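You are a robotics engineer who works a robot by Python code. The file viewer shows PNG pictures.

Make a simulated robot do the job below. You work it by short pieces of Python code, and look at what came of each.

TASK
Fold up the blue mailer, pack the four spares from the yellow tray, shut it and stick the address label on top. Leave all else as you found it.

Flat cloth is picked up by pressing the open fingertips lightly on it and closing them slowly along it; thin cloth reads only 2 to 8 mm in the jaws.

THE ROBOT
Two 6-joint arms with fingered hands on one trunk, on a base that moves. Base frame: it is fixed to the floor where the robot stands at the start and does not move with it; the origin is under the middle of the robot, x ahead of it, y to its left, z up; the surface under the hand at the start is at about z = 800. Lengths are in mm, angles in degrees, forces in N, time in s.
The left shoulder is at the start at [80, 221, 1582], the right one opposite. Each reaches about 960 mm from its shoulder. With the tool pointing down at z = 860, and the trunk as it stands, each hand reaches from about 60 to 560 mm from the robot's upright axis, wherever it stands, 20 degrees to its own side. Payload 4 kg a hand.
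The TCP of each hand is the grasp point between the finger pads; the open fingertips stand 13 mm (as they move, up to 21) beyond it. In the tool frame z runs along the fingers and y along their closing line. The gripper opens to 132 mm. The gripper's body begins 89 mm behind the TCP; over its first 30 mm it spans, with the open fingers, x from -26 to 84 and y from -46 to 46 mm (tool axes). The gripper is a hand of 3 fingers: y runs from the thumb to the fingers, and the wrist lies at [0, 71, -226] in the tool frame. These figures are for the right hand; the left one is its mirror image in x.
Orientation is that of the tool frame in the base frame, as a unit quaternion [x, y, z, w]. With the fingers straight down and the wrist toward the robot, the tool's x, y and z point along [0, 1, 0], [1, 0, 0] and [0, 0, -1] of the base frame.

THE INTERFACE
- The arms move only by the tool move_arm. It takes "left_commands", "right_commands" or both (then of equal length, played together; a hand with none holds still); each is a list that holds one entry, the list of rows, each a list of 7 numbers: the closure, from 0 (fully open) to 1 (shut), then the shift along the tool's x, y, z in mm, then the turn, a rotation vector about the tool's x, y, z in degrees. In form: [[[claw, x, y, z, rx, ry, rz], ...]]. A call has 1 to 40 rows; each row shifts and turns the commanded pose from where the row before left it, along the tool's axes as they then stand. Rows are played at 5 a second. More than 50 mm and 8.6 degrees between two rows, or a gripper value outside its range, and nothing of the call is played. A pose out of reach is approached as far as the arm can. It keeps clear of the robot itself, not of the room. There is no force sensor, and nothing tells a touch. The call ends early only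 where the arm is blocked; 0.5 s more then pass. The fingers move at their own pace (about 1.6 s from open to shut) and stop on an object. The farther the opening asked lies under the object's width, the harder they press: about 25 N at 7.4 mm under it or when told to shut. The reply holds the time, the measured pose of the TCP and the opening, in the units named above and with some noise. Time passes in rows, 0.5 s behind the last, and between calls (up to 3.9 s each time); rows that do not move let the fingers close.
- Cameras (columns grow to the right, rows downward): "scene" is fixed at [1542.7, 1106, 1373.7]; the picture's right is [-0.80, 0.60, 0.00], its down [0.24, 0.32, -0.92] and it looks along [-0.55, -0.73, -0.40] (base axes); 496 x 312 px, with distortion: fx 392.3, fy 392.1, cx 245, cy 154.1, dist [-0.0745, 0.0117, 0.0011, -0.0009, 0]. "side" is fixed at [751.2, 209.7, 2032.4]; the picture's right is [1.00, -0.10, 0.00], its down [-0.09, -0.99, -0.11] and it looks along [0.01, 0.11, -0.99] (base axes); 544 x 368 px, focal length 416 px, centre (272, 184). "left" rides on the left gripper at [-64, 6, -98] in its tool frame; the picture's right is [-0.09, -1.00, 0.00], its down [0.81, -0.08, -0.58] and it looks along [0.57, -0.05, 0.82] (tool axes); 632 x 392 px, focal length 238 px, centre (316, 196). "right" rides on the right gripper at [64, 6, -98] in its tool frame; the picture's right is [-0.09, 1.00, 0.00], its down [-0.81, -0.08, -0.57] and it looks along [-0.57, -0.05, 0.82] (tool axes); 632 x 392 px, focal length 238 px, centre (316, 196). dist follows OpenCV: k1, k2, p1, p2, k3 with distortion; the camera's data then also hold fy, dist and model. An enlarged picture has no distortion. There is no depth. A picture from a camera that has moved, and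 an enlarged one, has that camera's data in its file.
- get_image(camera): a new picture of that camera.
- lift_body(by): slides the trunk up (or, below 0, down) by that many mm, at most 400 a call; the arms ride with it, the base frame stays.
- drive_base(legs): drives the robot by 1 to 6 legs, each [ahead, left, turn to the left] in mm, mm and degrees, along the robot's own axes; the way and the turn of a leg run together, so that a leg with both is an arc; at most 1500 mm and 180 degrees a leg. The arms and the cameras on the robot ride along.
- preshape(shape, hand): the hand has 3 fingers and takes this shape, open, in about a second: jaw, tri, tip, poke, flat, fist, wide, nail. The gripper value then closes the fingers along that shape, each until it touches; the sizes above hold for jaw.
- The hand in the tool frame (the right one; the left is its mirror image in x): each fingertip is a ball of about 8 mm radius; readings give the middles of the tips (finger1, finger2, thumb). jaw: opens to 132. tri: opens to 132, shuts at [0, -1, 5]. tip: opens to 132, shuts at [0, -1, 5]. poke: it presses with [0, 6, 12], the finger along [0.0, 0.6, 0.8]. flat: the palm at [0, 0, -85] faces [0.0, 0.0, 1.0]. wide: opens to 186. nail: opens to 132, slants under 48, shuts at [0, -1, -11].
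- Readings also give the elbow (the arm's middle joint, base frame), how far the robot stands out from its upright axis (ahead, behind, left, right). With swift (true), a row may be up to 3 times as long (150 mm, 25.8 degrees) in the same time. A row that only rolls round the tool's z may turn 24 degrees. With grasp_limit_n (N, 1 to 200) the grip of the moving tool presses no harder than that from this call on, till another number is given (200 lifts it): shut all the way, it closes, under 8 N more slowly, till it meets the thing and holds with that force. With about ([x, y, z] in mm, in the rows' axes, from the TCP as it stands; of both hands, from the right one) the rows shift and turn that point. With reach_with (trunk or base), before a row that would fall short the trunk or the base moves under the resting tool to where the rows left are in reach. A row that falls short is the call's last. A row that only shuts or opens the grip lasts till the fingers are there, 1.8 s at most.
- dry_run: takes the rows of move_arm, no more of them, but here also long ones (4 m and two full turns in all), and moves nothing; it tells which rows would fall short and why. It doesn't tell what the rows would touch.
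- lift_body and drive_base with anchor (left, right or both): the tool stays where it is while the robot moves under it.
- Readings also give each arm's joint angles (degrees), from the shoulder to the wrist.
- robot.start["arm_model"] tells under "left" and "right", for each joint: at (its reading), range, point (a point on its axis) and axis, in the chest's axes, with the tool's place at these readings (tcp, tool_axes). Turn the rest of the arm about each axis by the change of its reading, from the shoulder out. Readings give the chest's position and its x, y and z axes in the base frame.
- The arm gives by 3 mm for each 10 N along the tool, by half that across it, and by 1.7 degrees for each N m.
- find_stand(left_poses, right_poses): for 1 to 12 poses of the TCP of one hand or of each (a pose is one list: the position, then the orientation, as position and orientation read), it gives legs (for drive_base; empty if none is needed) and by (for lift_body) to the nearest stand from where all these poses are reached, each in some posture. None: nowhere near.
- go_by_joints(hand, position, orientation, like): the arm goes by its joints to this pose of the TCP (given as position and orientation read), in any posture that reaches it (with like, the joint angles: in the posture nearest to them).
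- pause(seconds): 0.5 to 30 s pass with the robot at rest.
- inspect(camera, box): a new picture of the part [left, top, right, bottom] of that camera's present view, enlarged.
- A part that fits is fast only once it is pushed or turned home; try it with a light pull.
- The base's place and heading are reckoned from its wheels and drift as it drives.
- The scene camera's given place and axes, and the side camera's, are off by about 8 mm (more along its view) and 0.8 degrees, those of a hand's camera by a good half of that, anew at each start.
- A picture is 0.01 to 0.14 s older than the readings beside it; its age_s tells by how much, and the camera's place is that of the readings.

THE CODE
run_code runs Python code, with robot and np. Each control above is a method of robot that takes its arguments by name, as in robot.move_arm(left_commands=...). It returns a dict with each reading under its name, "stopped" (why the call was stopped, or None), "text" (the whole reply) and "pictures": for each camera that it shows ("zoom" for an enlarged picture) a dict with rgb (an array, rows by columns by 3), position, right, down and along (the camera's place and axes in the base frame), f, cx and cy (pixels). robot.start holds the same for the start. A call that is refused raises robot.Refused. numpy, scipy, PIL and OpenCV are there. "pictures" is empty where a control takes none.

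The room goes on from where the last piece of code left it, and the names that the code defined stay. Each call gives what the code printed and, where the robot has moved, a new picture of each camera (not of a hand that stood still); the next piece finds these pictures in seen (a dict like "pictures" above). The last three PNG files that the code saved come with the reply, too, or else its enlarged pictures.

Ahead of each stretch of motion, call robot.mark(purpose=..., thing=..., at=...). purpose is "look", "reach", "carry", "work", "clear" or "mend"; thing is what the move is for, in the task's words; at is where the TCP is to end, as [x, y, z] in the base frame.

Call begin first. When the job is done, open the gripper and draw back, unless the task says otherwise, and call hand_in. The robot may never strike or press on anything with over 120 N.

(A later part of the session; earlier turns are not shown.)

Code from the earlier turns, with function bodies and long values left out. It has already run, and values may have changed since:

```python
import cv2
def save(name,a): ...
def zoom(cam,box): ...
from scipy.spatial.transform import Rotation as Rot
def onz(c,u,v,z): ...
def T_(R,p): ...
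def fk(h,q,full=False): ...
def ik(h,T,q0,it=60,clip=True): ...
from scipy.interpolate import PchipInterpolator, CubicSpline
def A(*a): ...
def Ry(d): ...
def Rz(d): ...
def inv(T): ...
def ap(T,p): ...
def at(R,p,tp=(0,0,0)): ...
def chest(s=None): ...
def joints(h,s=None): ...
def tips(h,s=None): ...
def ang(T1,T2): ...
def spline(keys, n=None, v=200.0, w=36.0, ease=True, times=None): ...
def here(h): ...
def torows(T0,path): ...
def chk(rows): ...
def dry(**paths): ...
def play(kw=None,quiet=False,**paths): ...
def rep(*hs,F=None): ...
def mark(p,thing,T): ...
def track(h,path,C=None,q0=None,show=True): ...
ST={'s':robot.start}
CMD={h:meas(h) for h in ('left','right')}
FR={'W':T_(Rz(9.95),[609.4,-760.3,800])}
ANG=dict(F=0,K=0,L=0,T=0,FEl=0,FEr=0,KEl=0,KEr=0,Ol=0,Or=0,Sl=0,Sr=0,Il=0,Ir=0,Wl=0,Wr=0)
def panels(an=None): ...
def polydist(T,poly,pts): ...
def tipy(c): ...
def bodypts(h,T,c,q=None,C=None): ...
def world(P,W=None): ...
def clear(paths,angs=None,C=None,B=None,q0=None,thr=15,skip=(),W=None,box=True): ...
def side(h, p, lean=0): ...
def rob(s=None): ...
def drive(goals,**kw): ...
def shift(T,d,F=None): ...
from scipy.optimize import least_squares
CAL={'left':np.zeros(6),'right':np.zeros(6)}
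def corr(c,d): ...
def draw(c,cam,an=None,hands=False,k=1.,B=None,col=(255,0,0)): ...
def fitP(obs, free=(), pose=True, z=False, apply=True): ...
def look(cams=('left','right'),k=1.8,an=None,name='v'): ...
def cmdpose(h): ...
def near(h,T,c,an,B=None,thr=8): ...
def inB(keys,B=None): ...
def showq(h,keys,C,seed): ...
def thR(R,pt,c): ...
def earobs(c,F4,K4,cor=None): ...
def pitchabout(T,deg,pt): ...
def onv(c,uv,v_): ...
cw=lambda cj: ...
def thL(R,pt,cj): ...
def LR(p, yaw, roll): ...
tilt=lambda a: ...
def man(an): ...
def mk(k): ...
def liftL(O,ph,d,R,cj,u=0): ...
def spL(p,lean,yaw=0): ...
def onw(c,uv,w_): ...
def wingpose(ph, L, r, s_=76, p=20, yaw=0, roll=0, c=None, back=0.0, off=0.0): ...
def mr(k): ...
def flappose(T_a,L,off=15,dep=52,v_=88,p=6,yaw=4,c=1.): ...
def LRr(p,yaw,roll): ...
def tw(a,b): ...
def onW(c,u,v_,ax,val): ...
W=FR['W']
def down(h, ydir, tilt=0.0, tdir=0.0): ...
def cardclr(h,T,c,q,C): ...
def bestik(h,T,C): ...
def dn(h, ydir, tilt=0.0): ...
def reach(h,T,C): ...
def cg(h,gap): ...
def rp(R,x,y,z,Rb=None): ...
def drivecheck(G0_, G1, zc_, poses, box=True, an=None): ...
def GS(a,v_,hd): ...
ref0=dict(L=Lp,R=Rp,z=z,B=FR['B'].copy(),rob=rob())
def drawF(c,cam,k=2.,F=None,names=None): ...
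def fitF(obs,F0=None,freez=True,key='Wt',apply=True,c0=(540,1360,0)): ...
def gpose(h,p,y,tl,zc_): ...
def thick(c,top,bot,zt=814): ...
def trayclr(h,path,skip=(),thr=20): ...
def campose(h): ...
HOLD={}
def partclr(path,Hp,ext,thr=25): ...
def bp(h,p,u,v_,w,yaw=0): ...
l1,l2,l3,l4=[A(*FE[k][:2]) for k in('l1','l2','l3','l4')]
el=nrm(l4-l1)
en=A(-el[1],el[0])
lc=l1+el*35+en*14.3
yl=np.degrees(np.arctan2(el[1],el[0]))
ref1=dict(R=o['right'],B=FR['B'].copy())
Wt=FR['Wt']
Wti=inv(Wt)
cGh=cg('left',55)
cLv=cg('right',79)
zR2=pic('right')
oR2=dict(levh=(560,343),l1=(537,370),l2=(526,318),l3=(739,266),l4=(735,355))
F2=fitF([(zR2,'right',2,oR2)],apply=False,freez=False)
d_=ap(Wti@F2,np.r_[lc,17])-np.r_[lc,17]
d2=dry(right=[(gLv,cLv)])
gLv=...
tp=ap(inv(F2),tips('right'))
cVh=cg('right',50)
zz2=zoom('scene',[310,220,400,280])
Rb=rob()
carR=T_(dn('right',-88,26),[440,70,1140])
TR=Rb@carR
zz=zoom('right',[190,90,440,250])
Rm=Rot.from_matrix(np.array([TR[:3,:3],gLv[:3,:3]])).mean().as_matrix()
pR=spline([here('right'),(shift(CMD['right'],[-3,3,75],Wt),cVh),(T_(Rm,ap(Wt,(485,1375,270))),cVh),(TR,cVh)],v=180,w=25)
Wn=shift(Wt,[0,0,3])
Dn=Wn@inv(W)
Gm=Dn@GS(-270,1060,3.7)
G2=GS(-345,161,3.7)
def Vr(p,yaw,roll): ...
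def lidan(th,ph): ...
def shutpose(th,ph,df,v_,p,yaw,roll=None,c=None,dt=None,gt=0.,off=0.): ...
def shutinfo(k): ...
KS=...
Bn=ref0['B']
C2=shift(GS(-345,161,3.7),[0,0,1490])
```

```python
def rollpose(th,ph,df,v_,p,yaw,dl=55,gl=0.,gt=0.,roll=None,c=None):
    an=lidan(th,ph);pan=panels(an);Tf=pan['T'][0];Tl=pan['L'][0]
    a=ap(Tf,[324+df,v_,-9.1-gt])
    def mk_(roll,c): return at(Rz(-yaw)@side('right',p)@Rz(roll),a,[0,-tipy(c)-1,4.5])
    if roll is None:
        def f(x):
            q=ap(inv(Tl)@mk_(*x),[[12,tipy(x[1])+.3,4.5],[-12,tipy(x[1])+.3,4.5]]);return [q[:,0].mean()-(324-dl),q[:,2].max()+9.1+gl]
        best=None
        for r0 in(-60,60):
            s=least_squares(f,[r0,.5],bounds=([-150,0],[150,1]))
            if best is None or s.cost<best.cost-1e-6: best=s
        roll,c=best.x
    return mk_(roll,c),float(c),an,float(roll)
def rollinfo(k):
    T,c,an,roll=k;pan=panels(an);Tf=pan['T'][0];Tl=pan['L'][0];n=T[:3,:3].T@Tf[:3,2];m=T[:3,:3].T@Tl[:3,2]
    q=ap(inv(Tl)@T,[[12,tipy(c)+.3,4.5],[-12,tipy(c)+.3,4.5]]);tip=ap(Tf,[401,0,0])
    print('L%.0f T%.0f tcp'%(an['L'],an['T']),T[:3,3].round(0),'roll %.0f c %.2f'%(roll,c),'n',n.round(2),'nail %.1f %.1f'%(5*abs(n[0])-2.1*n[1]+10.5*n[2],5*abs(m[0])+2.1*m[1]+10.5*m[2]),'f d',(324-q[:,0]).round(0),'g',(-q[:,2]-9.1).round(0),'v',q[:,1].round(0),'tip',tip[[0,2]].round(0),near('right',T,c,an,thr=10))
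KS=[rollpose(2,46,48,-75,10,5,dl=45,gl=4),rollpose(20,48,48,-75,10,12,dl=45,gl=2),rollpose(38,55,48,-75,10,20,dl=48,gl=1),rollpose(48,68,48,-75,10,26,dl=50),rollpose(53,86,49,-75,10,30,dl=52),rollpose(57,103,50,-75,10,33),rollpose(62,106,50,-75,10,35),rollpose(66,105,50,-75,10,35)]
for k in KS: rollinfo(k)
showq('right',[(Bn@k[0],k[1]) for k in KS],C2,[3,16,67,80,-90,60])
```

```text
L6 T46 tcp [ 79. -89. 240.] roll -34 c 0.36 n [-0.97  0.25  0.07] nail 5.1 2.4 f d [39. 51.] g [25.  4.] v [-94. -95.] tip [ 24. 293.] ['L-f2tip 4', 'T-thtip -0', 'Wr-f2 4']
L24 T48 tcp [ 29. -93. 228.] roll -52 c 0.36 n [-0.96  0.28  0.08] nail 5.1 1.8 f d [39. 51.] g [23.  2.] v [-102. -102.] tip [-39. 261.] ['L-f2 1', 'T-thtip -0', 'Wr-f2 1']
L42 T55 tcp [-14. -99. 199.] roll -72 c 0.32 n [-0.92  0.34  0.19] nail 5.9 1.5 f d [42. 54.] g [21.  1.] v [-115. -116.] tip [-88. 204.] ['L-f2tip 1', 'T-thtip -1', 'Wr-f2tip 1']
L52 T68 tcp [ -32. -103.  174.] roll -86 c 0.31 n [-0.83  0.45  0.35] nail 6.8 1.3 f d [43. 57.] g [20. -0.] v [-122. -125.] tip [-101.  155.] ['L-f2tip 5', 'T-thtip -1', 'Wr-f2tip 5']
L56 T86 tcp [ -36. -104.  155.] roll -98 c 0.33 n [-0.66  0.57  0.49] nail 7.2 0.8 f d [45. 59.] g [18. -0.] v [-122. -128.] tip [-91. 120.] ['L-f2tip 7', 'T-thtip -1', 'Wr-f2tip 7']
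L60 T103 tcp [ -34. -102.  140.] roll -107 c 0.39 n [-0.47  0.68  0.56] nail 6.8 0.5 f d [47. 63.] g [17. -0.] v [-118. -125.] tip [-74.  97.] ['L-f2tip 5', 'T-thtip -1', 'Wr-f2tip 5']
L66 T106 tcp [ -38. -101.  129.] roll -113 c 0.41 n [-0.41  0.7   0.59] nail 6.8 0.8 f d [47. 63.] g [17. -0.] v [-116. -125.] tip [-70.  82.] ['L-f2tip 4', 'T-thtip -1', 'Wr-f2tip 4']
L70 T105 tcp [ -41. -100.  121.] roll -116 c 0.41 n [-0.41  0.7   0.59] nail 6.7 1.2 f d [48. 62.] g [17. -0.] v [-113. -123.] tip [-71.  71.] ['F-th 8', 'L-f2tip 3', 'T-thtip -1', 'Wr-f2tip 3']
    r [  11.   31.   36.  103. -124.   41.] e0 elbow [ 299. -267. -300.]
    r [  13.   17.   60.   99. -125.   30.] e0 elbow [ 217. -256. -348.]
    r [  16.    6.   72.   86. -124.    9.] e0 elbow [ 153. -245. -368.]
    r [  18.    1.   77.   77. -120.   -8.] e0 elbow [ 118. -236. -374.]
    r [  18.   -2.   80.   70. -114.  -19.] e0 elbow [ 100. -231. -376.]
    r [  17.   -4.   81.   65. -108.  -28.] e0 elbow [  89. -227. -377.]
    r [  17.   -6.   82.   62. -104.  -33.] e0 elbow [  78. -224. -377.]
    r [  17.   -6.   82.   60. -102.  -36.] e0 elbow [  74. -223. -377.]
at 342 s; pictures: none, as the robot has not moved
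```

```python
for stv,hd in ((161,3.7),(60,10)):
    C2=shift(GS(-345,stv,hd),[0,0,1490]);print('stand',stv,hd)
    KS=[rollpose(2,46,48,-60,32,18,dl=40,gl=6),rollpose(20,48,48,-60,30,24,dl=40,gl=4),rollpose(38,55,48,-55,28,28,dl=45,gl=2),rollpose(48,68,48,-55,24,30,dl=48),rollpose(53,86,49,-55,20,30,dl=50),rollpose(57,103,50,-55,18,30),rollpose(62,106,50,-55,18,30),rollpose(66,105,50,-55,18,30)]
    if stv==161:
        for k in KS: rollinfo(k)
    showq('right',[(Bn@k[0],k[1]) for k in KS],C2,[3,16,67,80,-90,60])
print('flipped')
C2=shift(GS(-345,161,3.7),[0,0,1490])
KS=[shutpose(2,46,48,-72,10,5,dt=45,gt=4),shutpose(20,48,48,-72,12,5,dt=45,gt=3),shutpose(38,55,48,-72,14,8,dt=48,gt=2),shutpose(48,68,48,-72,16,10,dt=50,gt=1),shutpose(53,86,49,-72,16,10,dt=52),shutpose(57,103,50,-72,16,10,dt=55),shutpose(62,106,50,-72,16,10,dt=55),shutpose(66,105,50,-72,16,10,dt=55)]
for k in KS: shutinfo(k)
showq('right',[(Bn@k[0],k[1]) for k in KS],C2,[3,16,67,-120,58,40])
```

```text
stand 161 3.7
L6 T46 tcp [ 79. -99. 244.] roll -39 c 0.23 n [-0.96  0.17  0.22] nail 6.7 0.8 f d [34. 46.] g [27.  6.] v [-129. -130.] tip [ 24. 293.] ['T-thtip -0']
L24 T48 tcp [ 28. -99. 233.] roll -57 c 0.24 n [-0.92  0.2   0.33] nail 7.7 1.8 f d [35. 45.] g [25.  4.] v [-128. -132.] tip [-39. 261.] ['T-thtip -0']
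L42 T55 tcp [-15. -92. 202.] roll -74 c 0.24 n [-0.82  0.28  0.49] nail 8.7 3.0 f d [40. 50.] g [23.  2.] v [-119. -125.] tip [-88. 204.] ['L-f2tip 6', 'T-thtip -0', 'Wr-f2tip 6']
L52 T68 tcp [-33. -88. 175.] roll -87 c 0.28 n [-0.71  0.41  0.57] nail 8.6 3.0 f d [43. 53.] g [20. -0.] v [-109. -117.] tip [-101.  155.] ['L-f2tip -0', 'T-thtip -1', 'Wr-f2tip -0']
L56 T86 tcp [-37. -82. 156.] roll -99 c 0.36 n [-0.59  0.57  0.58] nail 7.8 2.3 f d [44. 56.] g [18. -0.] v [ -96. -105.] tip [-91. 120.] ['L-f2tip -0', 'T-thtip -1', 'Wr-f2 1']
L60 T103 tcp [-34. -77. 141.] roll -109 c 0.42 n [-0.43  0.71  0.55] nail 6.5 1.9 f d [48. 62.] g [16. -0.] v [-86. -96.] tip [-74.  97.] ['L-f2tip -0', 'T-thtip -1', 'Wr-f2 4']
L66 T106 tcp [-38. -74. 130.] roll -115 c 0.45 n [-0.4   0.75  0.53] nail 6.0 2.2 f d [48. 62.] g [16. -0.] v [-80. -91.] tip [-70.  82.] ['L-f2tip -0', 'T-thtip -1', 'Wr-f2 7']
L70 T105 tcp [-41. -72. 121.] roll -119 c 0.46 n [-0.41  0.75  0.52] nail 5.9 2.6 f d [48. 62.] g [15. -0.] v [-77. -88.] tip [-71.  71.] ['F-th 9', 'L-f2tip -0', 'T-thtip -1', 'Wr-f2 9']
    r [  12.   16.   76.   92. -108.   61.] e0 elbow [ 214. -252. -350.]
    r [  13.    7.   88.   87. -112.   47.] e0 elbow [ 156. -242. -368.]
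    r [  13.   -1.   93.   78. -114.   27.] e0 elbow [ 109. -231. -375.]
    r [  13.   -4.   92.   71. -113.    9.] e0 elbow [  89. -226. -377.]
    r [  12.   -4.   89.   65. -111.   -8.] e0 elbow [  87. -225. -377.]
    r [  11.   -4.   87.   60. -108.  -20.] e0 elbow [  88. -226. -377.]
    r [  10.   -5.   87.   56. -105.  -26.] e0 elbow [  84. -225. -377.]
    r [  10.   -5.   87.   54. -103.  -30.] e0 elbow [  80. -224. -377.]
stand 60 10
    r [  7.  12.  83.  91. -97.  62.] e0 elbow [ 188. -237. -360.]
    r [   7.    2.   93.   86. -100.   48.] e0 elbow [ 130. -230. -373.]
    r [   5.   -5.   97.   78. -100.   31.] e0 elbow [  83. -224. -377.]
    r [  4.  -8.  96.  73. -99.  13.] e0 elbow [  63. -222. -377.]
    r [  3.  -8.  93.  68. -97.  -2.] e0 elbow [  62. -222. -377.]
    r [  2.  -7.  90.  63. -94. -12.] e0 elbow [  66. -223. -377.]
    r [  1.  -8.  90.  59. -92. -18.] e0 elbow [  62. -223. -377.]
    r [  0.  -8.  90.  57. -90. -21.] e0 elbow [  59. -223. -377.]
flipped
L6 T46 tcp [ 79. -86. 242.] roll -69 c 0.41 n [ 0.89 -0.45  0.07] nail 4.3 thumb d45 g4 tip [ 24. 293.] ['L-th 3', 'T-f1tip -0', 'Wr-th 3']
L24 T48 tcp [ 29. -86. 231.] roll -51 c 0.41 n [ 0.87 -0.47  0.16] nail 5.0 thumb d45 g3 tip [-39. 261.] ['L-thtip 2', 'T-f1tip -0', 'Wr-th 4']
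L42 T55 tcp [-14. -86. 202.] roll -31 c 0.40 n [ 0.81 -0.54  0.25] nail 5.5 thumb d48 g2 tip [-88. 204.] ['L-thtip 1', 'T-f1tip -0', 'Wr-th 4']
L52 T68 tcp [-33. -85. 176.] roll -16 c 0.42 n [ 0.7  -0.64  0.32] nail 5.5 thumb d50 g1 tip [-101.  155.] ['L-thtip 0', 'T-f1tip -0', 'Wr-th 5']
L56 T86 tcp [-37. -81. 158.] roll -3 c 0.48 n [ 0.55 -0.77  0.31] nail 4.4 thumb d52 g-0 tip [-91. 120.] ['L-thtip -1', 'T-f1tip -0', 'Wr-th 8']
L60 T103 tcp [-36. -78. 143.] roll 8 c 0.53 n [ 0.4  -0.88  0.25] nail 2.8 thumb d55 g0 tip [-74.  97.] ['L-thtip -1', 'T-f1tip -0']
L66 T106 tcp [-40. -76. 131.] roll 14 c 0.55 n [ 0.38 -0.9   0.22] nail 2.3 thumb d55 g-0 tip [-70.  82.] ['L-thtip -1', 'T-f1tip -0']
L70 T105 tcp [-43. -76. 123.] roll 18 c 0.54 n [ 0.4  -0.89  0.21] nail 2.3 thumb d55 g-0 tip [-71.  71.] ['F-f1 9', 'L-thtip -1', 'T-f1tip -0']
    r [   9.   12.   86. -138.   86.   77.] e0 elbow [ 192. -241. -358.]
    r [  10.    2.   97. -136.   76.   61.] e0 elbow [ 124. -232. -374.]
    r [  11.   -9.  102. -127.   61.   38.] e0 elbow [  56. -219. -376.]
    r [  12.  -13.  100. -116.   52.   15.] e0 elbow [  28. -213. -374.]
    r [  12.  -13.   94. -101.   50.   -8.] e0 elbow [  28. -213. -374.]
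    r [ 12. -12.  88. -89.  51. -28.] e0 elbow [  37. -215. -375.]
    r [ 12. -11.  84. -82.  54. -40.] e0 elbow [  42. -216. -375.]
    r [ 13. -11.  81. -78.  57. -46.] e0 elbow [  46. -216. -376.]
at 342 s; pictures: none, as the robot has not moved
```

```python
r=play(right=pR,quiet=True);rep(F=Wt)
s=ST['s']
if not ST['bad'] and s['right_finger_gap']>58 and s['left_finger_gap']>62:
    G2=GS(-343,168,3.7)
    mark('carry','spares: lever and valve seals box',G2@carR)
    r=drive([Gm,G2])
    for h in CMD: CMD[h]=cmdpose(h)
    rep()
    o=look(('left','right'))
```

```text
left tcp [ 458.56 1587.12  343.2 ] err [-1.51  1.92  0.2 ] ang 0.3 gap 67.9 q [  32.    6.  130.   51. -113.   94.] 
   tips [[457.3, 1631.3, 344.6], [437.4, 1623.6, 333.6], [473.8, 1545.7, 339.5]]
right tcp [ 428.7  1303.44  345.7 ] err [1.61 0.65 2.7 ] ang 0.2 gap 63.8 q [-40.   7. 130.  18. -93. 126.] 
   tips [[445.9, 1263.8, 346.8], [423.8, 1262.1, 335.9], [426.3, 1343.6, 342.1]]
t 344.9 chest z 1489.6
legs [[-270.7, -129.7, 0.2], [-137.5, -885.0, -1.2]]
robot in W [-355.44  136.64] [240.4, -679.2, 13.9]
left tcp [-27.89 339.58 338.81] err [-0.5   0.38  0.09] ang 0.2 gap 67.9 q [  32.    6.  130.   51. -113.   94.] 
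   tips [[-27.3, 383.7, 340.1], [-47.5, 376.9, 329.1], [-14.3, 297.6, 335.1]]
right tcp [-71.56  57.02 341.01] err [-0.23  0.71  1.21] ang 0.1 gap 63.8 q [-40.   7. 130.  18. -93. 126.] 
   tips [[-56.1, 16.7, 342.1], [-78.3, 15.9, 331.2], [-72.3, 97.2, 337.5]]
t 351.6 chest z 1489.0
at 352 s; pictures: scene, right, left, side, v_left.png, v_right.png
```

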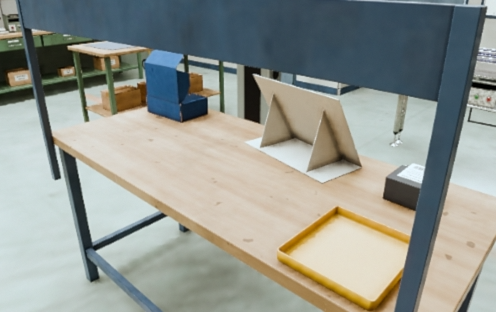

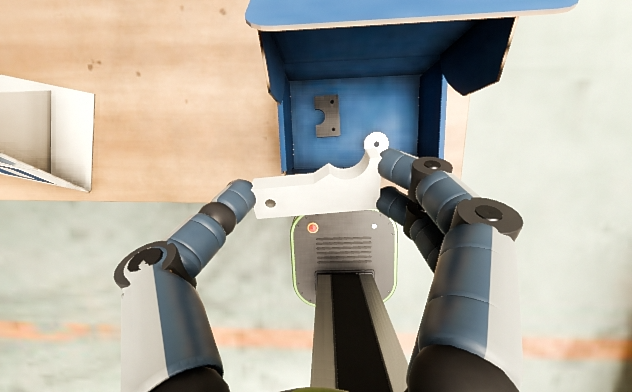

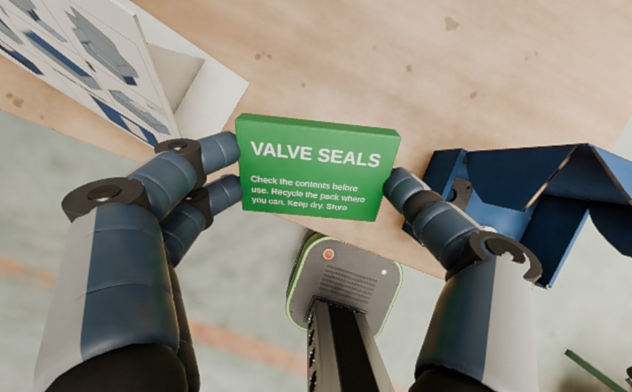

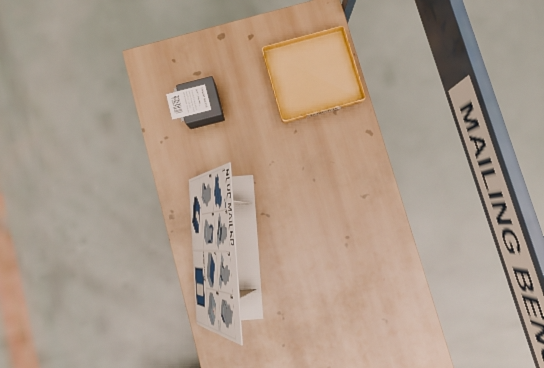

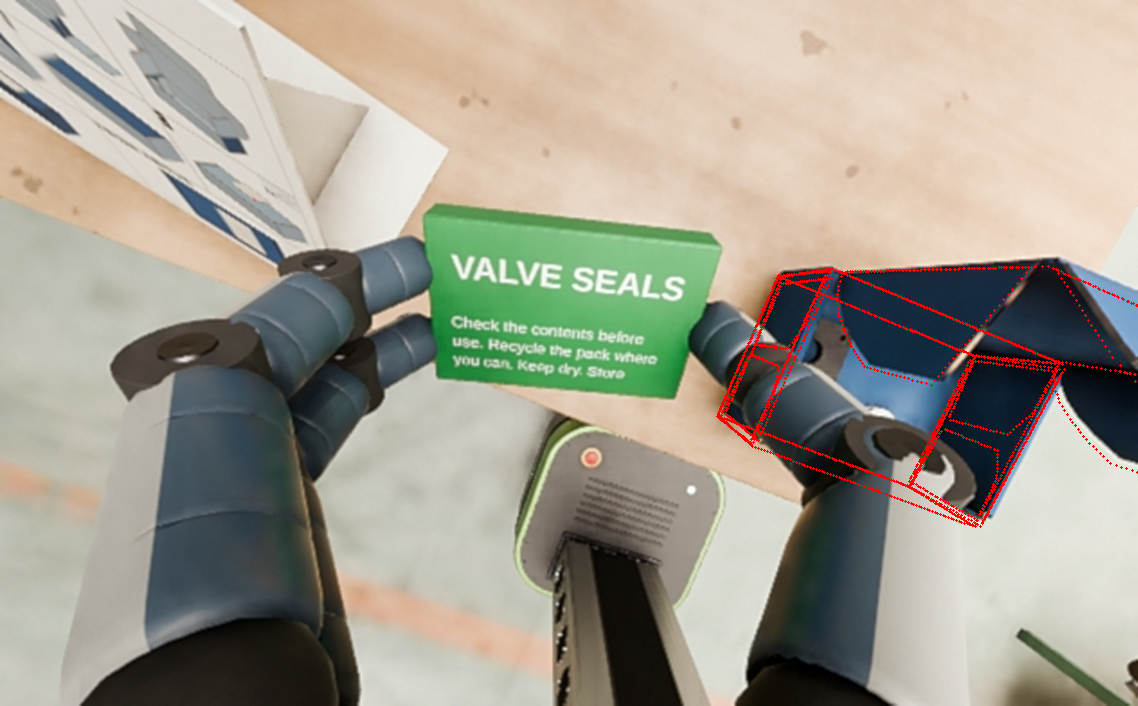

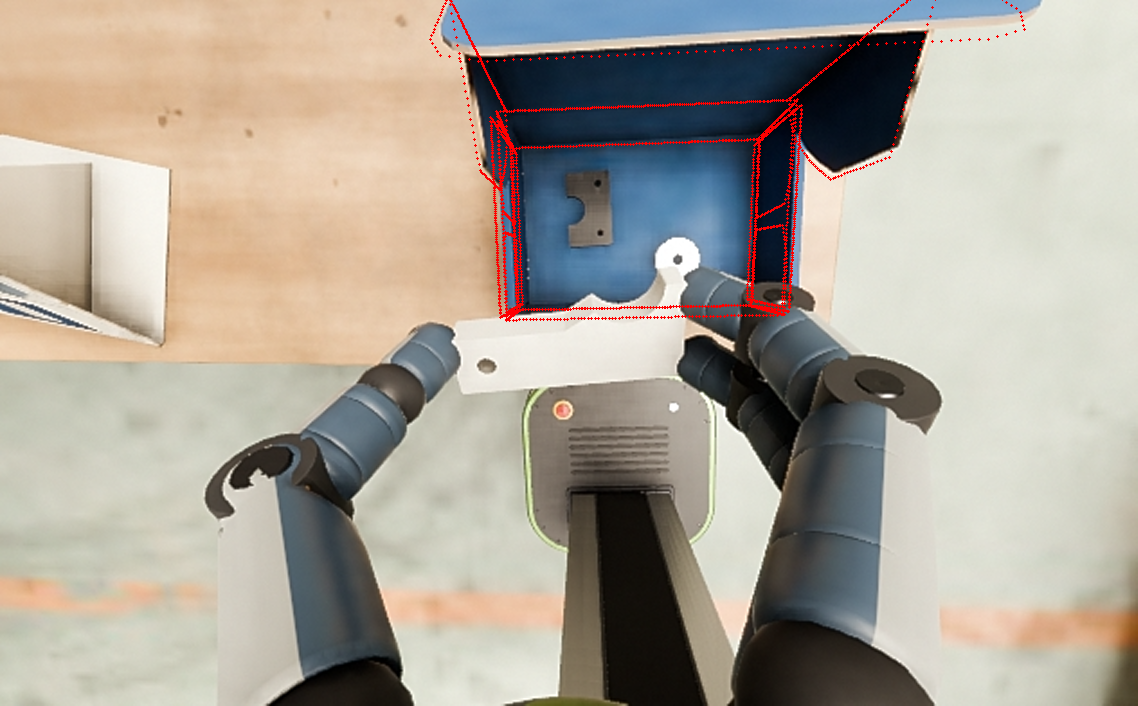

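```python
k=1.8;c_=corr(ref1['R'],CAL['right']);inb={n:ap(inv(ref1['B']),onz(c_,p[0]/k,p[1]/k,812.6)) for n,p in dict(pul=(547,255),h1=(473,171),h2=(472,221)).items()};print(inb)
Lp,Rp=o['left'],o['right']
obs=[(Lp,'left',(778/k,272/k),'B',(84,125)),(Lp,'left',(722/k,410/k),'B',(-84,125)),(Lp,'left',(1058/k,259/k),'L',(324,114)),(Lp,'left',(940/k,379/k),'Wl',(291,187.5)),(Lp,'left',(990/k,518/k),'F',(-163.5,-124)),
(Rp,'right',(902/k,146/k),'Wr',(291,-187.5)),(Rp,'right',(835/k,174/k),'Wr',(234,-187.5)),(Rp,'right',(678/k,259/k),'B',inb['pul']),(Rp,'right',(598/k,183/k),'B',inb['h1']),(Rp,'right',(598/k,233/k),'B',inb['h2'])]
fitP(obs,free=());B=FR['B']
HOLD['lever']=T_(np.diag([1,-1,-1.]),[.8,.8,4.3])
plV=bp('right',86,-43,33,17.3)
pR=spline([here('right'),(bp('right',68,-66,42,200),cVh),(bp('right',79,-48,34,115),cVh),(bp('right',86,-43,33,50),cVh),(shift(plV,[0,0,6]),cVh)],v=180,w=25)+[(shift(plV,[0,0,2.5]),cVh),(plV,cVh)]
print(len(pR));clear(dict(left=[here('left')],right=pR+[(plV,cg('right',77))]),thr=30,skip=('table',));partclr(pR,HOLD['lever'],(15.8,35))
save('a.png',draw(Rp,'right',k=1.8))
```

```text
{'pul': array([-38.07, -37.26,  11.81]), 'h1': array([39.  , 41.52, 11.81]), 'h2': array([-9.24, 41.16, 11.81])}
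fitP d [ 6.2 -4.   0.6  0. ] {} res [4.8 5.8 0.4 0.5 6.2 2.7 4.2 2.4 1.8 1.4]
box in W [161.17 191.48   0.79] yaw 3.8
13
left n 14 max err 0.0 qmin [  31.    7.  129.   51. -113.   94.] qmax [  31.    7.  129.   51. -113.   94.] end [  31.    7.  129.   51. -113.   94.] maxstep 0
right n 14 max err 0.0 qmin [-39.  -2.  73.  18. -91. 105.] qmax [-27.   9. 128.  37. -64. 125.] end [-27.   9.  73.  37. -64. 105.] maxstep 8
  near: r fing-B 7@12; r tip-B 3@12; r fing-F 15@12; r tip-F 19@12; r fing-FEl 18@13; r fing-Il 17@13; r fing-Ol 23@13; r fing-Sl 23@9
  part: {'B': (-0.1, 12), 'F': (24.0, 12)}
at 352 s; pictures: a.png
```

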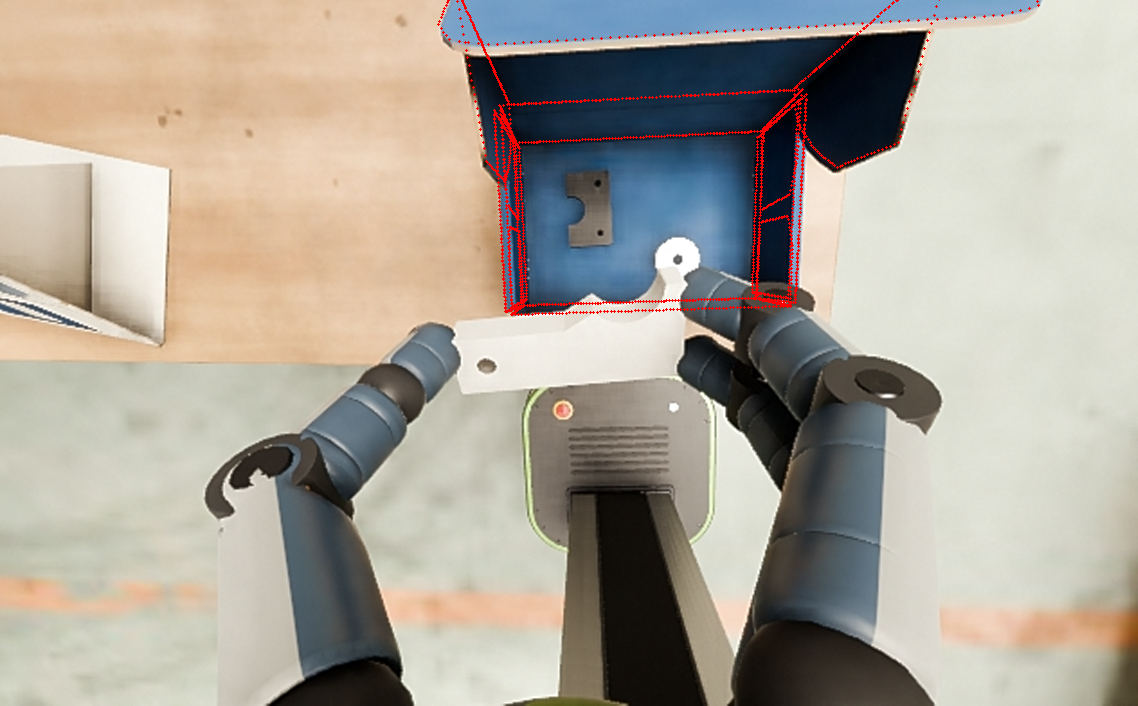

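```python
plV=bp('right',86,-45,39,17.3)
pR=spline([here('right'),(bp('right',68,-66,42,200),cVh),(bp('right',79,-49,38,115),cVh),(bp('right',86,-45,39,50),cVh),(shift(plV,[0,0,6]),cVh)],v=180,w=25)+[(shift(plV,[0,0,2.5]),cVh),(plV,cVh)]
clear(dict(left=[here('left')],right=pR+[(plV,cg('right',76))]),thr=25,skip=('table',))
mark('carry','spare: lever',plV)
r=play(right=pR,quiet=True);rep('right')
o=look(('right',))
```

```text
left n 14 max err 0.0 qmin [  31.    7.  129.   51. -113.   94.] qmax [  31.    7.  129.   51. -113.   94.] end [  31.    7.  129.   51. -113.   94.] maxstep 0
right n 14 max err 0.0 qmin [-39.  -2.  73.  18. -91. 106.] qmax [-28.   9. 128.  37. -63. 125.] end [-28.   9.  73.  37. -63. 106.] maxstep 9
  near: r fing-B 7@12; r tip-B 3@12; r fing-F 13@12; r tip-F 17@12; r fing-FEl 12@13; r fing-Il 11@13; r tip-Il 25@13; r fing-Ol 17@13; r fing-Sl 17@9
right tcp [-45.03  38.41  17.01] err [-0.03 -0.59 -0.29] ang 0.4 gap 63.7 q [-29.   8.  75.  37. -63. 106.] 
   tips [[-32.2, -2.7, 13.5], [-56.8, -2.4, 11.5], [-45.1, 78.6, 12.8]]
t 354.6 chest z 1489.6
at 355 s; pictures: scene, right, side, v_right.png
```

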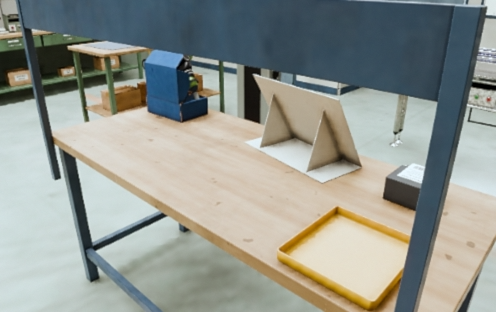

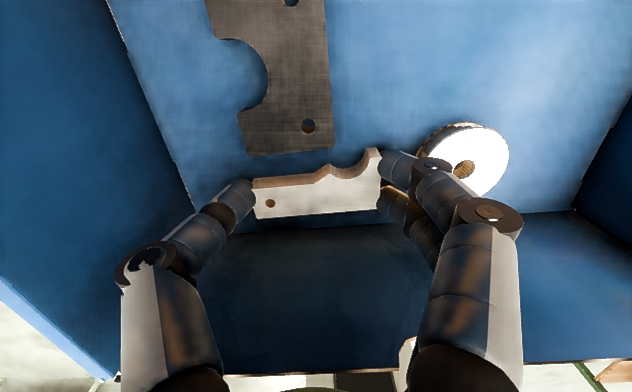

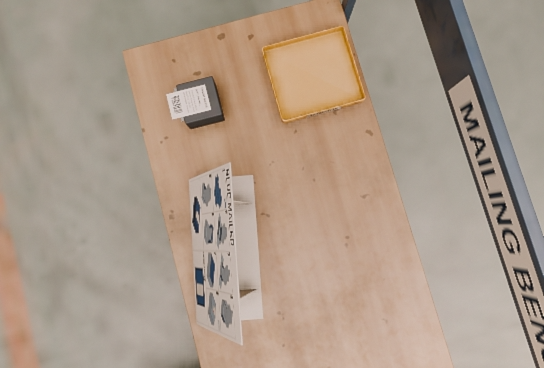

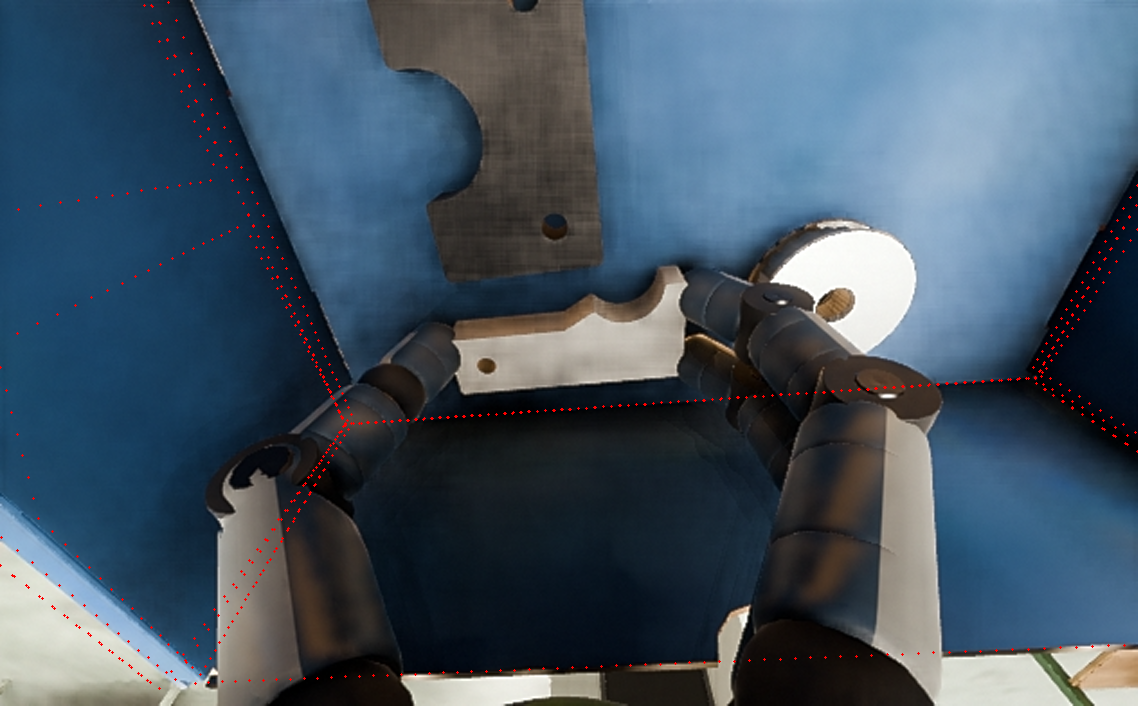

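```python
FR['B']=shift(FR['B'],[0,-2,0],FR['B']);B=FR['B'];C=chest()
from scipy.optimize import minimize
ANG.update(L=5,T=46)
k0=shutpose(1.5,46,48,-72,10,5,dt=45,gt=4)
cpre=cg('right',104)
preR=B@shift(k0[0],[0,-85,4])
exR=bp('right',58,-85,-110,235)
q1=ik('right',inv(C)@exR,joints('right'),100)[0];q3,e=ik('right',inv(C)@preR,[9,12,86,-138,86,77],100);print(q1.round(),q3.round(),e)
pan=panels();
def jsamp(Q,n=25):
    Q=np.array(Q);t=np.r_[0,np.cumsum(np.linalg.norm(np.diff(Q,axis=0),axis=1)+1e-3)];return PchipInterpolator(t,Q)(np.linspace(0,t[-1],n))
def cost(x,show=False):
    q2=np.r_[x[:4],0,x[4]];qs=jsamp([q1,q2,q3],16);Ts=[C@fk('right',q) for q in qs]
    Lp=sum(np.linalg.norm(a[:3,3]-b[:3,3]) for a,b in zip(Ts,Ts[1:]));Lr=sum(ang(a,b) for a,b in zip(Ts,Ts[1:]));dm=1e9
    for T in Ts[1:-1]:
        P,N=bodypts('right',T,.3);P=P[::2]
        dm=min(dm,min((polydist(B@pan[k_][0],pan[k_][1],P[:,:3])-P[:,3]).min() for k_ in('L','T','Wr','Or')),world(P)['table'].min())
    if show: print(q2.round(),'len %.0f rot %.0f dmin %.0f'%(Lp,Lr,dm),[ap(inv(B),T[:3,3]).round(0).tolist() for T in Ts[::3]])
    return Lp+2*Lr+20*max(0,45-dm)+.3*np.abs(np.diff(qs,axis=0)).sum()
s=minimize(cost,[12,-15,100,-50,95],method='Powell',options=dict(maxfev=500,xtol=.05,ftol=1e-3));cost(s.x,True);q2=np.r_[s.x[:4],0,s.x[4]]
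```

```text
[-13. -19. 133.  33. -76.  95.] [  17.   18.   79. -137.   90.   70.] 0.00013017789036557097
[  9. -19. 101. -60.   0. 142.] len 647 rot 264 dmin 45 [[-85.0, -110.0, 235.0], [-37.0, -324.0, 181.0], [-10.0, -414.0, 213.0], [46.0, -337.0, 234.0], [106.0, -203.0, 248.0], [80.0, -171.0, 246.0]]
at 355 s; pictures: none, as the robot has not moved
```

```python
def qpath(h,Q,c0,c1,C=None,v=220.,w=36.,wj=50.,ease=(True,True)):
    C=chest() if C is None else C;qs=jsamp(Q,150);Ts=[C@fk(h,q) for q in qs]
    d=np.r_[0,np.cumsum([max(np.linalg.norm(a[:3,3]-b[:3,3])/v,ang(a,b)/w,np.abs(qs[i+1]-qs[i]).max()/wj) for i,(a,b) in enumerate(zip(Ts,Ts[1:]))])]
    n=int(np.ceil(d[-1]*5+sum(ease)));sp_=np.ones(n)
    if ease[0]: sp_=np.minimum(sp_,(np.arange(n)+.8)/2.2)
    if ease[1]: sp_=np.minimum(sp_,(n-np.arange(n)-.2)/2.2)
    s=np.cumsum(sp_)/sp_.sum()
    return [(C@fk(h,np.array([np.interp(x*d[-1],d,qs[:,j]) for j in range(6)])),c0+(c1-c0)*x) for x in s]
co=cg('right',75)
exk=[(plV,co),(bp('right',86,-45,37,55),co),(bp('right',79,-50,33,118),co),(bp('right',68,-68,0,190),co),(exR,co)]
qs_=[];q=joints('right')
for T,c in exk: q=ik('right',inv(C)@T,q,100)[0];qs_.append(q)
pRb=qpath('right',qs_+[q2,q3],co,co)
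n_=len(pRb);pRb=[(T,co+(cpre-co)*max(0,(i-10)/(n_-11))) for i,(T,c) in enumerate(pRb)];pRb[-1]=(preR,cpre)
HOLD['green']=T_(np.diag([1,-1,-1.]),[-2.5,0,4.3])
plG=bp('left',78,13,-37,20)
pLb=[here('left')]*7+spline([here('left'),(bp('left',64,-60,190,290,8),cGh),(bp('left',66,-52,20,195,2),cGh),(bp('left',70,-22,-33,115),cGh),(bp('left',76,7,-37,52),cGh),(shift(plG,[0,0,6]),cGh)],v=190,w=25)+[(shift(plG,[0,0,2.5]),cGh),(plG,cGh)]
print(len(pRb),len(pLb),chk(torows(CMD['right'],pRb)))
clear(dict(left=pLb+[(plG,cg('left',82))],right=pRb),thr=40,skip=('table','B'));partclr(pLb,HOLD['green'],(24.3,37))
print(track('right',pRb,show=False)[0].round(0)[8:])
KS=[shutpose(2,46,48,-72,10,5,dt=45,gt=4),shutpose(38,55,48,-72,14,8,dt=48,gt=2),shutpose(53,86,49,-72,16,10,dt=52),shutpose(66,105,50,-72,16,10,dt=55)]
d_=dry(left=pLb,right=pRb+inB(KS))
```

```text
46 26 (np.float64(43.18984459425503), np.float64(7.075353294487276))
left n 46 max err 0.0 qmin [ -26.  -11.   70.   29. -113.   94.] qmax [ 31.  11. 136.  51. -60. 107.] end [-23.  11.  70.  38. -60.  95.] maxstep 10
right n 46 max err 0.0 qmin [ -30.  -19.   76. -137.  -76.   70.] qmax [ 17.  18. 133.  37.  90. 142.] end [  17.   18.   79. -137.   90.   70.] maxstep 10
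  near: l fing-FEr 17@26; l tip-FEr 32@26; l fing-Ir 11@26; l tip-Ir 23@26; l fing-KEr 15@26; l tip-KEr 27@26; l cam-L 9@23; l fing-Or 17@26; l tip-Or 29@26; l fing-Sr 15@22; l arm-T 29@22; l cam-T 27@18; l wrist-T 24@22; l body-Wr 37@23; l fing-Wr 35@21; r fing-F 14@0; r tip-F 17@0; r fing-FEl 12@0; r tip-FEl 28@0; r fing-Il 11@0; r tip-Il 25@0; r fing-Ol 17@0; r tip-Ol 31@0; r fing-Sl 11@0; r tip-Sl 34@1; r cam-T 33@3; r tip-T 38@43; r wrist-T 39@1
  part: {'B': (-0.6, 25)}
[[ -10.  -19.  132.   31.  -75.   96.]
 [  -7.  -19.  131.   27.  -72.   99.]
 [  -5.  -19.  129.   23.  -69.  102.]
 [  -4.  -19.  128.   18.  -65.  105.]
 [  -2.  -19.  126.   13.  -61.  109.]
 [  -1.  -19.  124.    7.  -56.  112.]
 [   1.  -19.  122.    0.  -51.  116.]
 [   2.  -19.  119.   -7.  -46.  120.]
 [   3.  -19.  116.  -15.  -39.  125.]
 [   4.  -19.  113.  -23.  -32.  130.]
 [   6.  -19.  110.  -33.  -25.  134.]
 [   7.  -19.  107.  -42.  -17.  138.]
 [   8.  -19.  105.  -50.  -10.  140.]
 [   9.  -19.  103.  -56.   -4.  142.]
 [   9.  -19.  101.  -62.    2.  142.]
 [  10.  -19.   99.  -68.    7.  142.]
 [  11.  -18.   98.  -73.   12.  141.]
 [  11.  -17.   96.  -77.   17.  139.]
 [  12.  -16.   95.  -81.   22.  137.]
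 [  12.  -15.   94.  -86.   26.  135.]
 [  13.  -13.   92.  -89.   30.  133.]
 [  13.  -12.   91.  -93.   34.  130.]
 [  14.  -10.   90.  -97.   38.  128.]
 [  14.   -8.   89. -100.   42.  125.]
 [  15.   -6.   88. -103.   46.  121.]
 [  15.   -5.   87. -106.   50.  118.]
 [  15.   -3.   87. -110.   54.  115.]
 [  15.   -1.   86. -113.   57.  111.]
 [  16.    1.   85. -115.   61.  107.]
 [  16.    3.   84. -118.   64.  103.]
 [  16.    5.   83. -121.   68.   99.]
 [  16.    7.   83. -124.   72.   95.]
 [  16.    9.   82. -126.   75.   90.]
 [  17.   11.   81. -129.   79.   86.]
 [  17.   14.   80. -132.   82.   81.]
 [  17.   16.   80. -134.   86.   76.]
 [  17.   17.   79. -136.   89.   72.]
 [  17.   18.   79. -137.   90.   70.]]
DRY: right hand would fall short: row 19 (row 19: the arm can't take that pose from this posture; short by 24.0 mm and 11.0 degrees; another posture of the arm reaches the last pose; with reach_with the robot looks for a place from which the rows are in reach)
left fingertips at the last pose, as now bent (base frame): [[764.0, -527.0, 818.0], [742.0, -533.0, 813.0], [773.0, -613.0, 818.0]]
right fingertips at the last pose, as now bent (base frame): [[681.0, -625.0, 899.0], [673.0, -620.0, 921.0], [754.0, -612.0, 934.0]]
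at 355 s; pictures: scene, side
```

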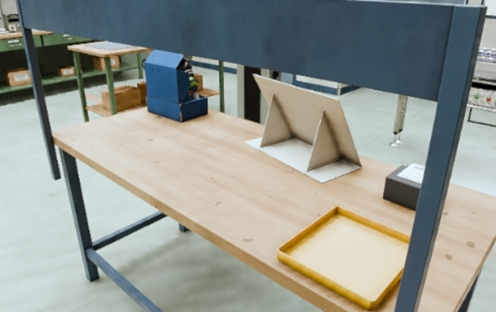

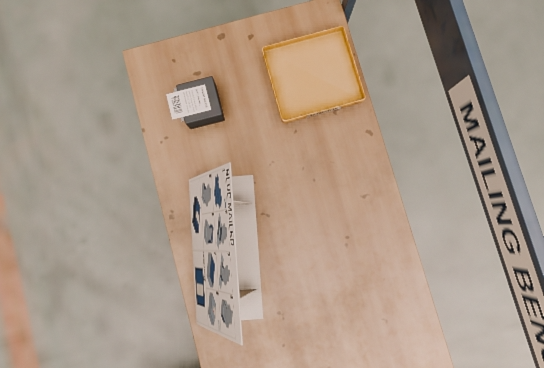

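```python
def drytxt(**paths):
    r=robot.dry_run(**{h+'_commands':[torows(CMD[h],p)] for h,p in paths.items()});return r['text'].split('\n')[0][:260]
tail=[pRb[i] for i in (30,34,38,42,45)]+inB(KS)
head=[pRb[i] for i in (1,3,5,7,10,13,16,18)]
for mid in ([19,20,21,22,23,24,25,26,28],[19,21,23,25,27],[20,22,24,26],[20,23,26],[19,24,27],[21,22,23,26]):
    print(mid,drytxt(right=head+[pRb[i] for i in mid]+tail))
# straight through: only the wrist's bend changes while crossing
for j5,j7 in ((-60,142),(-50,120),(-40,100),(-70,110)):
    qa=A(9,-19,101,j5,-14,j7);qb=A(9,-19,101,j5,14,j7)
    mid=[(C@fk('right',q),.3) for q in (qa+A(0,0,0,12,-10,-4),qa,(2*qa+qb)/3,(qa+2*qb)/3,qb,qb+A(0,0,0,-12,10,-4))]
    print(j5,j7,drytxt(right=head[:-1]+mid+tail))
for qa in (ik('right',inv(C)@bp('right',50,-70,-260,230),q1,100)[0],):
    print(qa.round())
    for t in np.linspace(0,1,9):
        T=C@fk('right',qa*(1-t)+q3*t);print(ap(inv(B),T[:3,3]).round(),near('right',T,.3,{},B=B,thr=60))
```

```text
[19, 20, 21, 22, 23, 24, 25, 26, 28] right hand would fall short: row 12 (row 12: the arm can't take that pose from this posture; short by 5.0 mm and 3.0 degrees; another posture of the arm reaches the last pose; with reach_with the robot looks for a place from which the rows are in reach)
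[19, 21, 23, 25, 27] right hand would fall short: row 11 (row 11: the arm can't take that pose from this posture; short by 24.0 mm and 11.0 degrees; another posture of the arm reaches the last pose; with reach_with the robot looks for a place from which the rows are in reach)
[20, 22, 24, 26] right hand would fall short: row 10 (row 10: the arm can't take that pose from this posture; short by 7.0 mm and 4.0 degrees; another posture of the arm reaches the last pose; with reach_with the robot looks for a place from which the rows are in reach)
[20, 23, 26] right hand would fall short: row 10 (row 10: the arm can't take that pose from this posture; short by 21.0 mm and 10.0 degrees; another posture of the arm reaches the last pose; with reach_with the robot looks for a place from which the rows are in reach)
[19, 24, 27] right hand would fall short: row 10, 11, 12, 13, 19, 20 (row 10: the arm can't take that pose from this posture; short by 34.0 mm and 17.0 degrees; another posture of the arm reaches the last pose; with reach_with the robot looks for a place from which the row
[21, 22, 23, 26] right hand would fall short: row 10 (row 10: the arm can't take that pose from this posture; short by 7.0 mm and 4.0 degrees; another posture of the arm reaches the last pose; with reach_with the robot looks for a place from which the rows are in reach)
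-60 142 every row is in reach
-50 120 every row is in reach
-40 100 every row is in reach
-70 110 every row is in reach
[ 23. -20. 130.  51. -90.  62.]
[ -70. -260.  230.] []
[ -12. -391.  233.] []
[  21. -491.  300.] []
[  49. -517.  403.] []
[  83. -461.  489.] []
[ 118. -350.  511.] []
[ 139. -238.  456.] []
[ 127. -172.  350.] []
[  80. -171.  246.] ['L-thtip 55', 'T-f1tip 39', 'Wr-thtip 55']
at 355 s; pictures: scene, side
```

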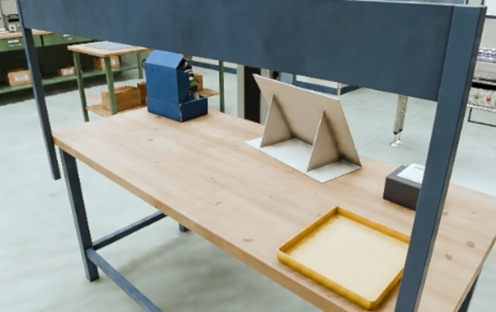

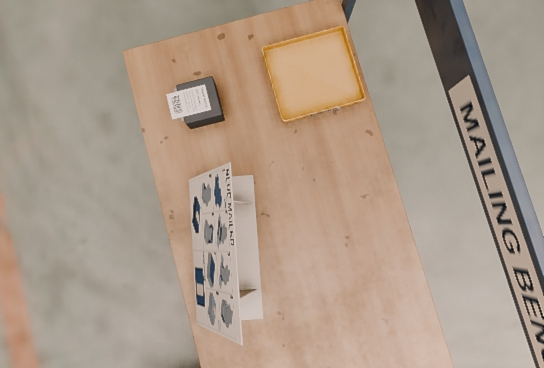

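```python
qm=A(9,-19,101,-58,0,135)
pa=qpath('right',qs_+[qm+A(-1,0,4,6,-24,-2),qm+A(0,0,1,0,-12,0)],co,co,ease=(True,False),w=40,wj=58)
pm=[(C@fk('right',qm+A(0,0,0,0,d,0)),co) for d in(-4,4,12)]
pb=qpath('right',[qm+A(0,0,0,0,12,0),qm+A(1,1,-2,-6,24,-2),q3],co,cpre,ease=(False,True),w=40,wj=58);pb[-1]=(preR,cpre)
pRb=pa+pm+pb;print(len(pa),len(pRb),chk(torows(CMD['right'],pRb)))
n1=max(len(pLb),len(pa)+6);print(n1,len(pLb))
pL1=pLb+[pLb[-1]]*(n1-len(pLb));pR1=pRb[:n1];pR2=pRb[n1:]
clear(dict(left=pLb,right=pRb),thr=45,skip=('table','B','F','FEl','FEr','Il','Ir','Ol','Or','Sl','Sr','KEr'))
ext=pR2[2::4]+[pR2[-1]]+inB(KS);print(len(pR1+ext))
print(drytxt(left=pL1+[pL1[-1]]*len(ext),right=pR1+ext))
print([ap(inv(B),p[0][:3,3]).round().tolist() for p in pRb[::4]])
```

```text
21 44 (np.float64(42.63585662115077), np.float64(7.999999999999998))
27 26
left n 44 max err 0.0 qmin [ -26.  -11.   70.   29. -113.   94.] qmax [ 31.  11. 136.  51. -60. 107.] end [-23.  11.  70.  38. -60.  95.] maxstep 10
right n 44 max err 0.0 qmin [ -30.  -19.   76. -137.  -76.   70.] qmax [ 17.  18. 133.  37.  90. 135.] end [  17.   18.   79. -137.   90.   70.] maxstep 11
  near: l cam-K 41@25; l cam-L 9@23; l arm-T 29@22; l cam-T 27@18; l wrist-T 24@22; l wrist-Wl 43@25; l body-Wr 37@23; l fing-Wr 35@21; r fing-L 11@38; r tip-L 7@38; r arm-T 44@1; r cam-T 31@3; r fing-T 14@33; r tip-T 9@33; r wrist-T 39@1; r fing-Wr -9@36; r tip-Wr -8@37
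36
every row is in reach
[[-45.0, 39.0, 33.0], [-64.0, 3.0, 186.0], [-73.0, -148.0, 227.0], [-57.0, -292.0, 190.0], [-62.0, -419.0, 193.0], [-17.0, -430.0, 215.0], [34.0, -336.0, 261.0], [54.0, -247.0, 286.0], [57.0, -172.0, 286.0], [56.0, -134.0, 270.0], [67.0, -144.0, 250.0]]
at 355 s; pictures: scene, side
```

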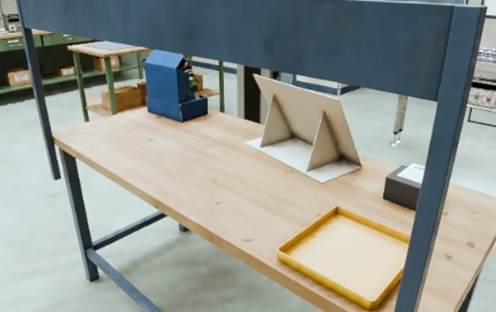

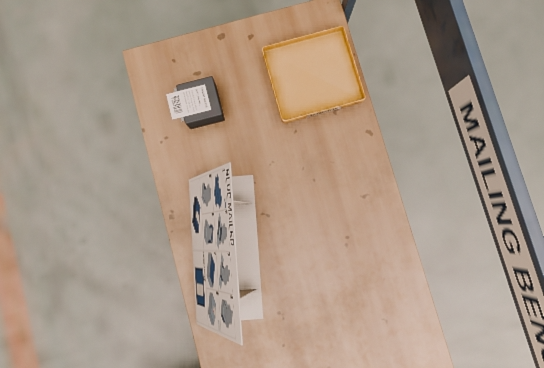

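```python
mark('clear','spare: lever',pR1[-1][0])
r=play(right=[(plV,co)],quiet=True);print(ST['s']['right_finger_gap'])
assert ST['s']['right_finger_gap']>71
mark('carry','spare: valve seals box',plG)
r=play(left=pL1,right=pR1,quiet=True);rep()
o=look(('left','right'))
```

```text
73.4
left tcp [ 12.92 -40.06  20.01] err [-0.08 -3.06  0.01] ang 0.2 gap 67.8 q [-23.  11.  71.  38. -60.  96.] 
   tips [[25.5, 2.2, 17.9], [2.1, 1.2, 12.7], [13.4, -84.2, 16.3]]
right tcp [  45.38 -293.41  276.71] err [-0.88 -2.2   0.21] ang 0.2 gap 77.1 q [ 11. -17.  98. -70.  32. 132.] 
   tips [[28.9, -330.7, 304.7], [32.9, -341.5, 282.2], [68.3, -253.2, 262.3]]
t 362.4 chest z 1488.9
at 362 s; pictures: scene, right, left, side, v_left.png, v_right.png
```

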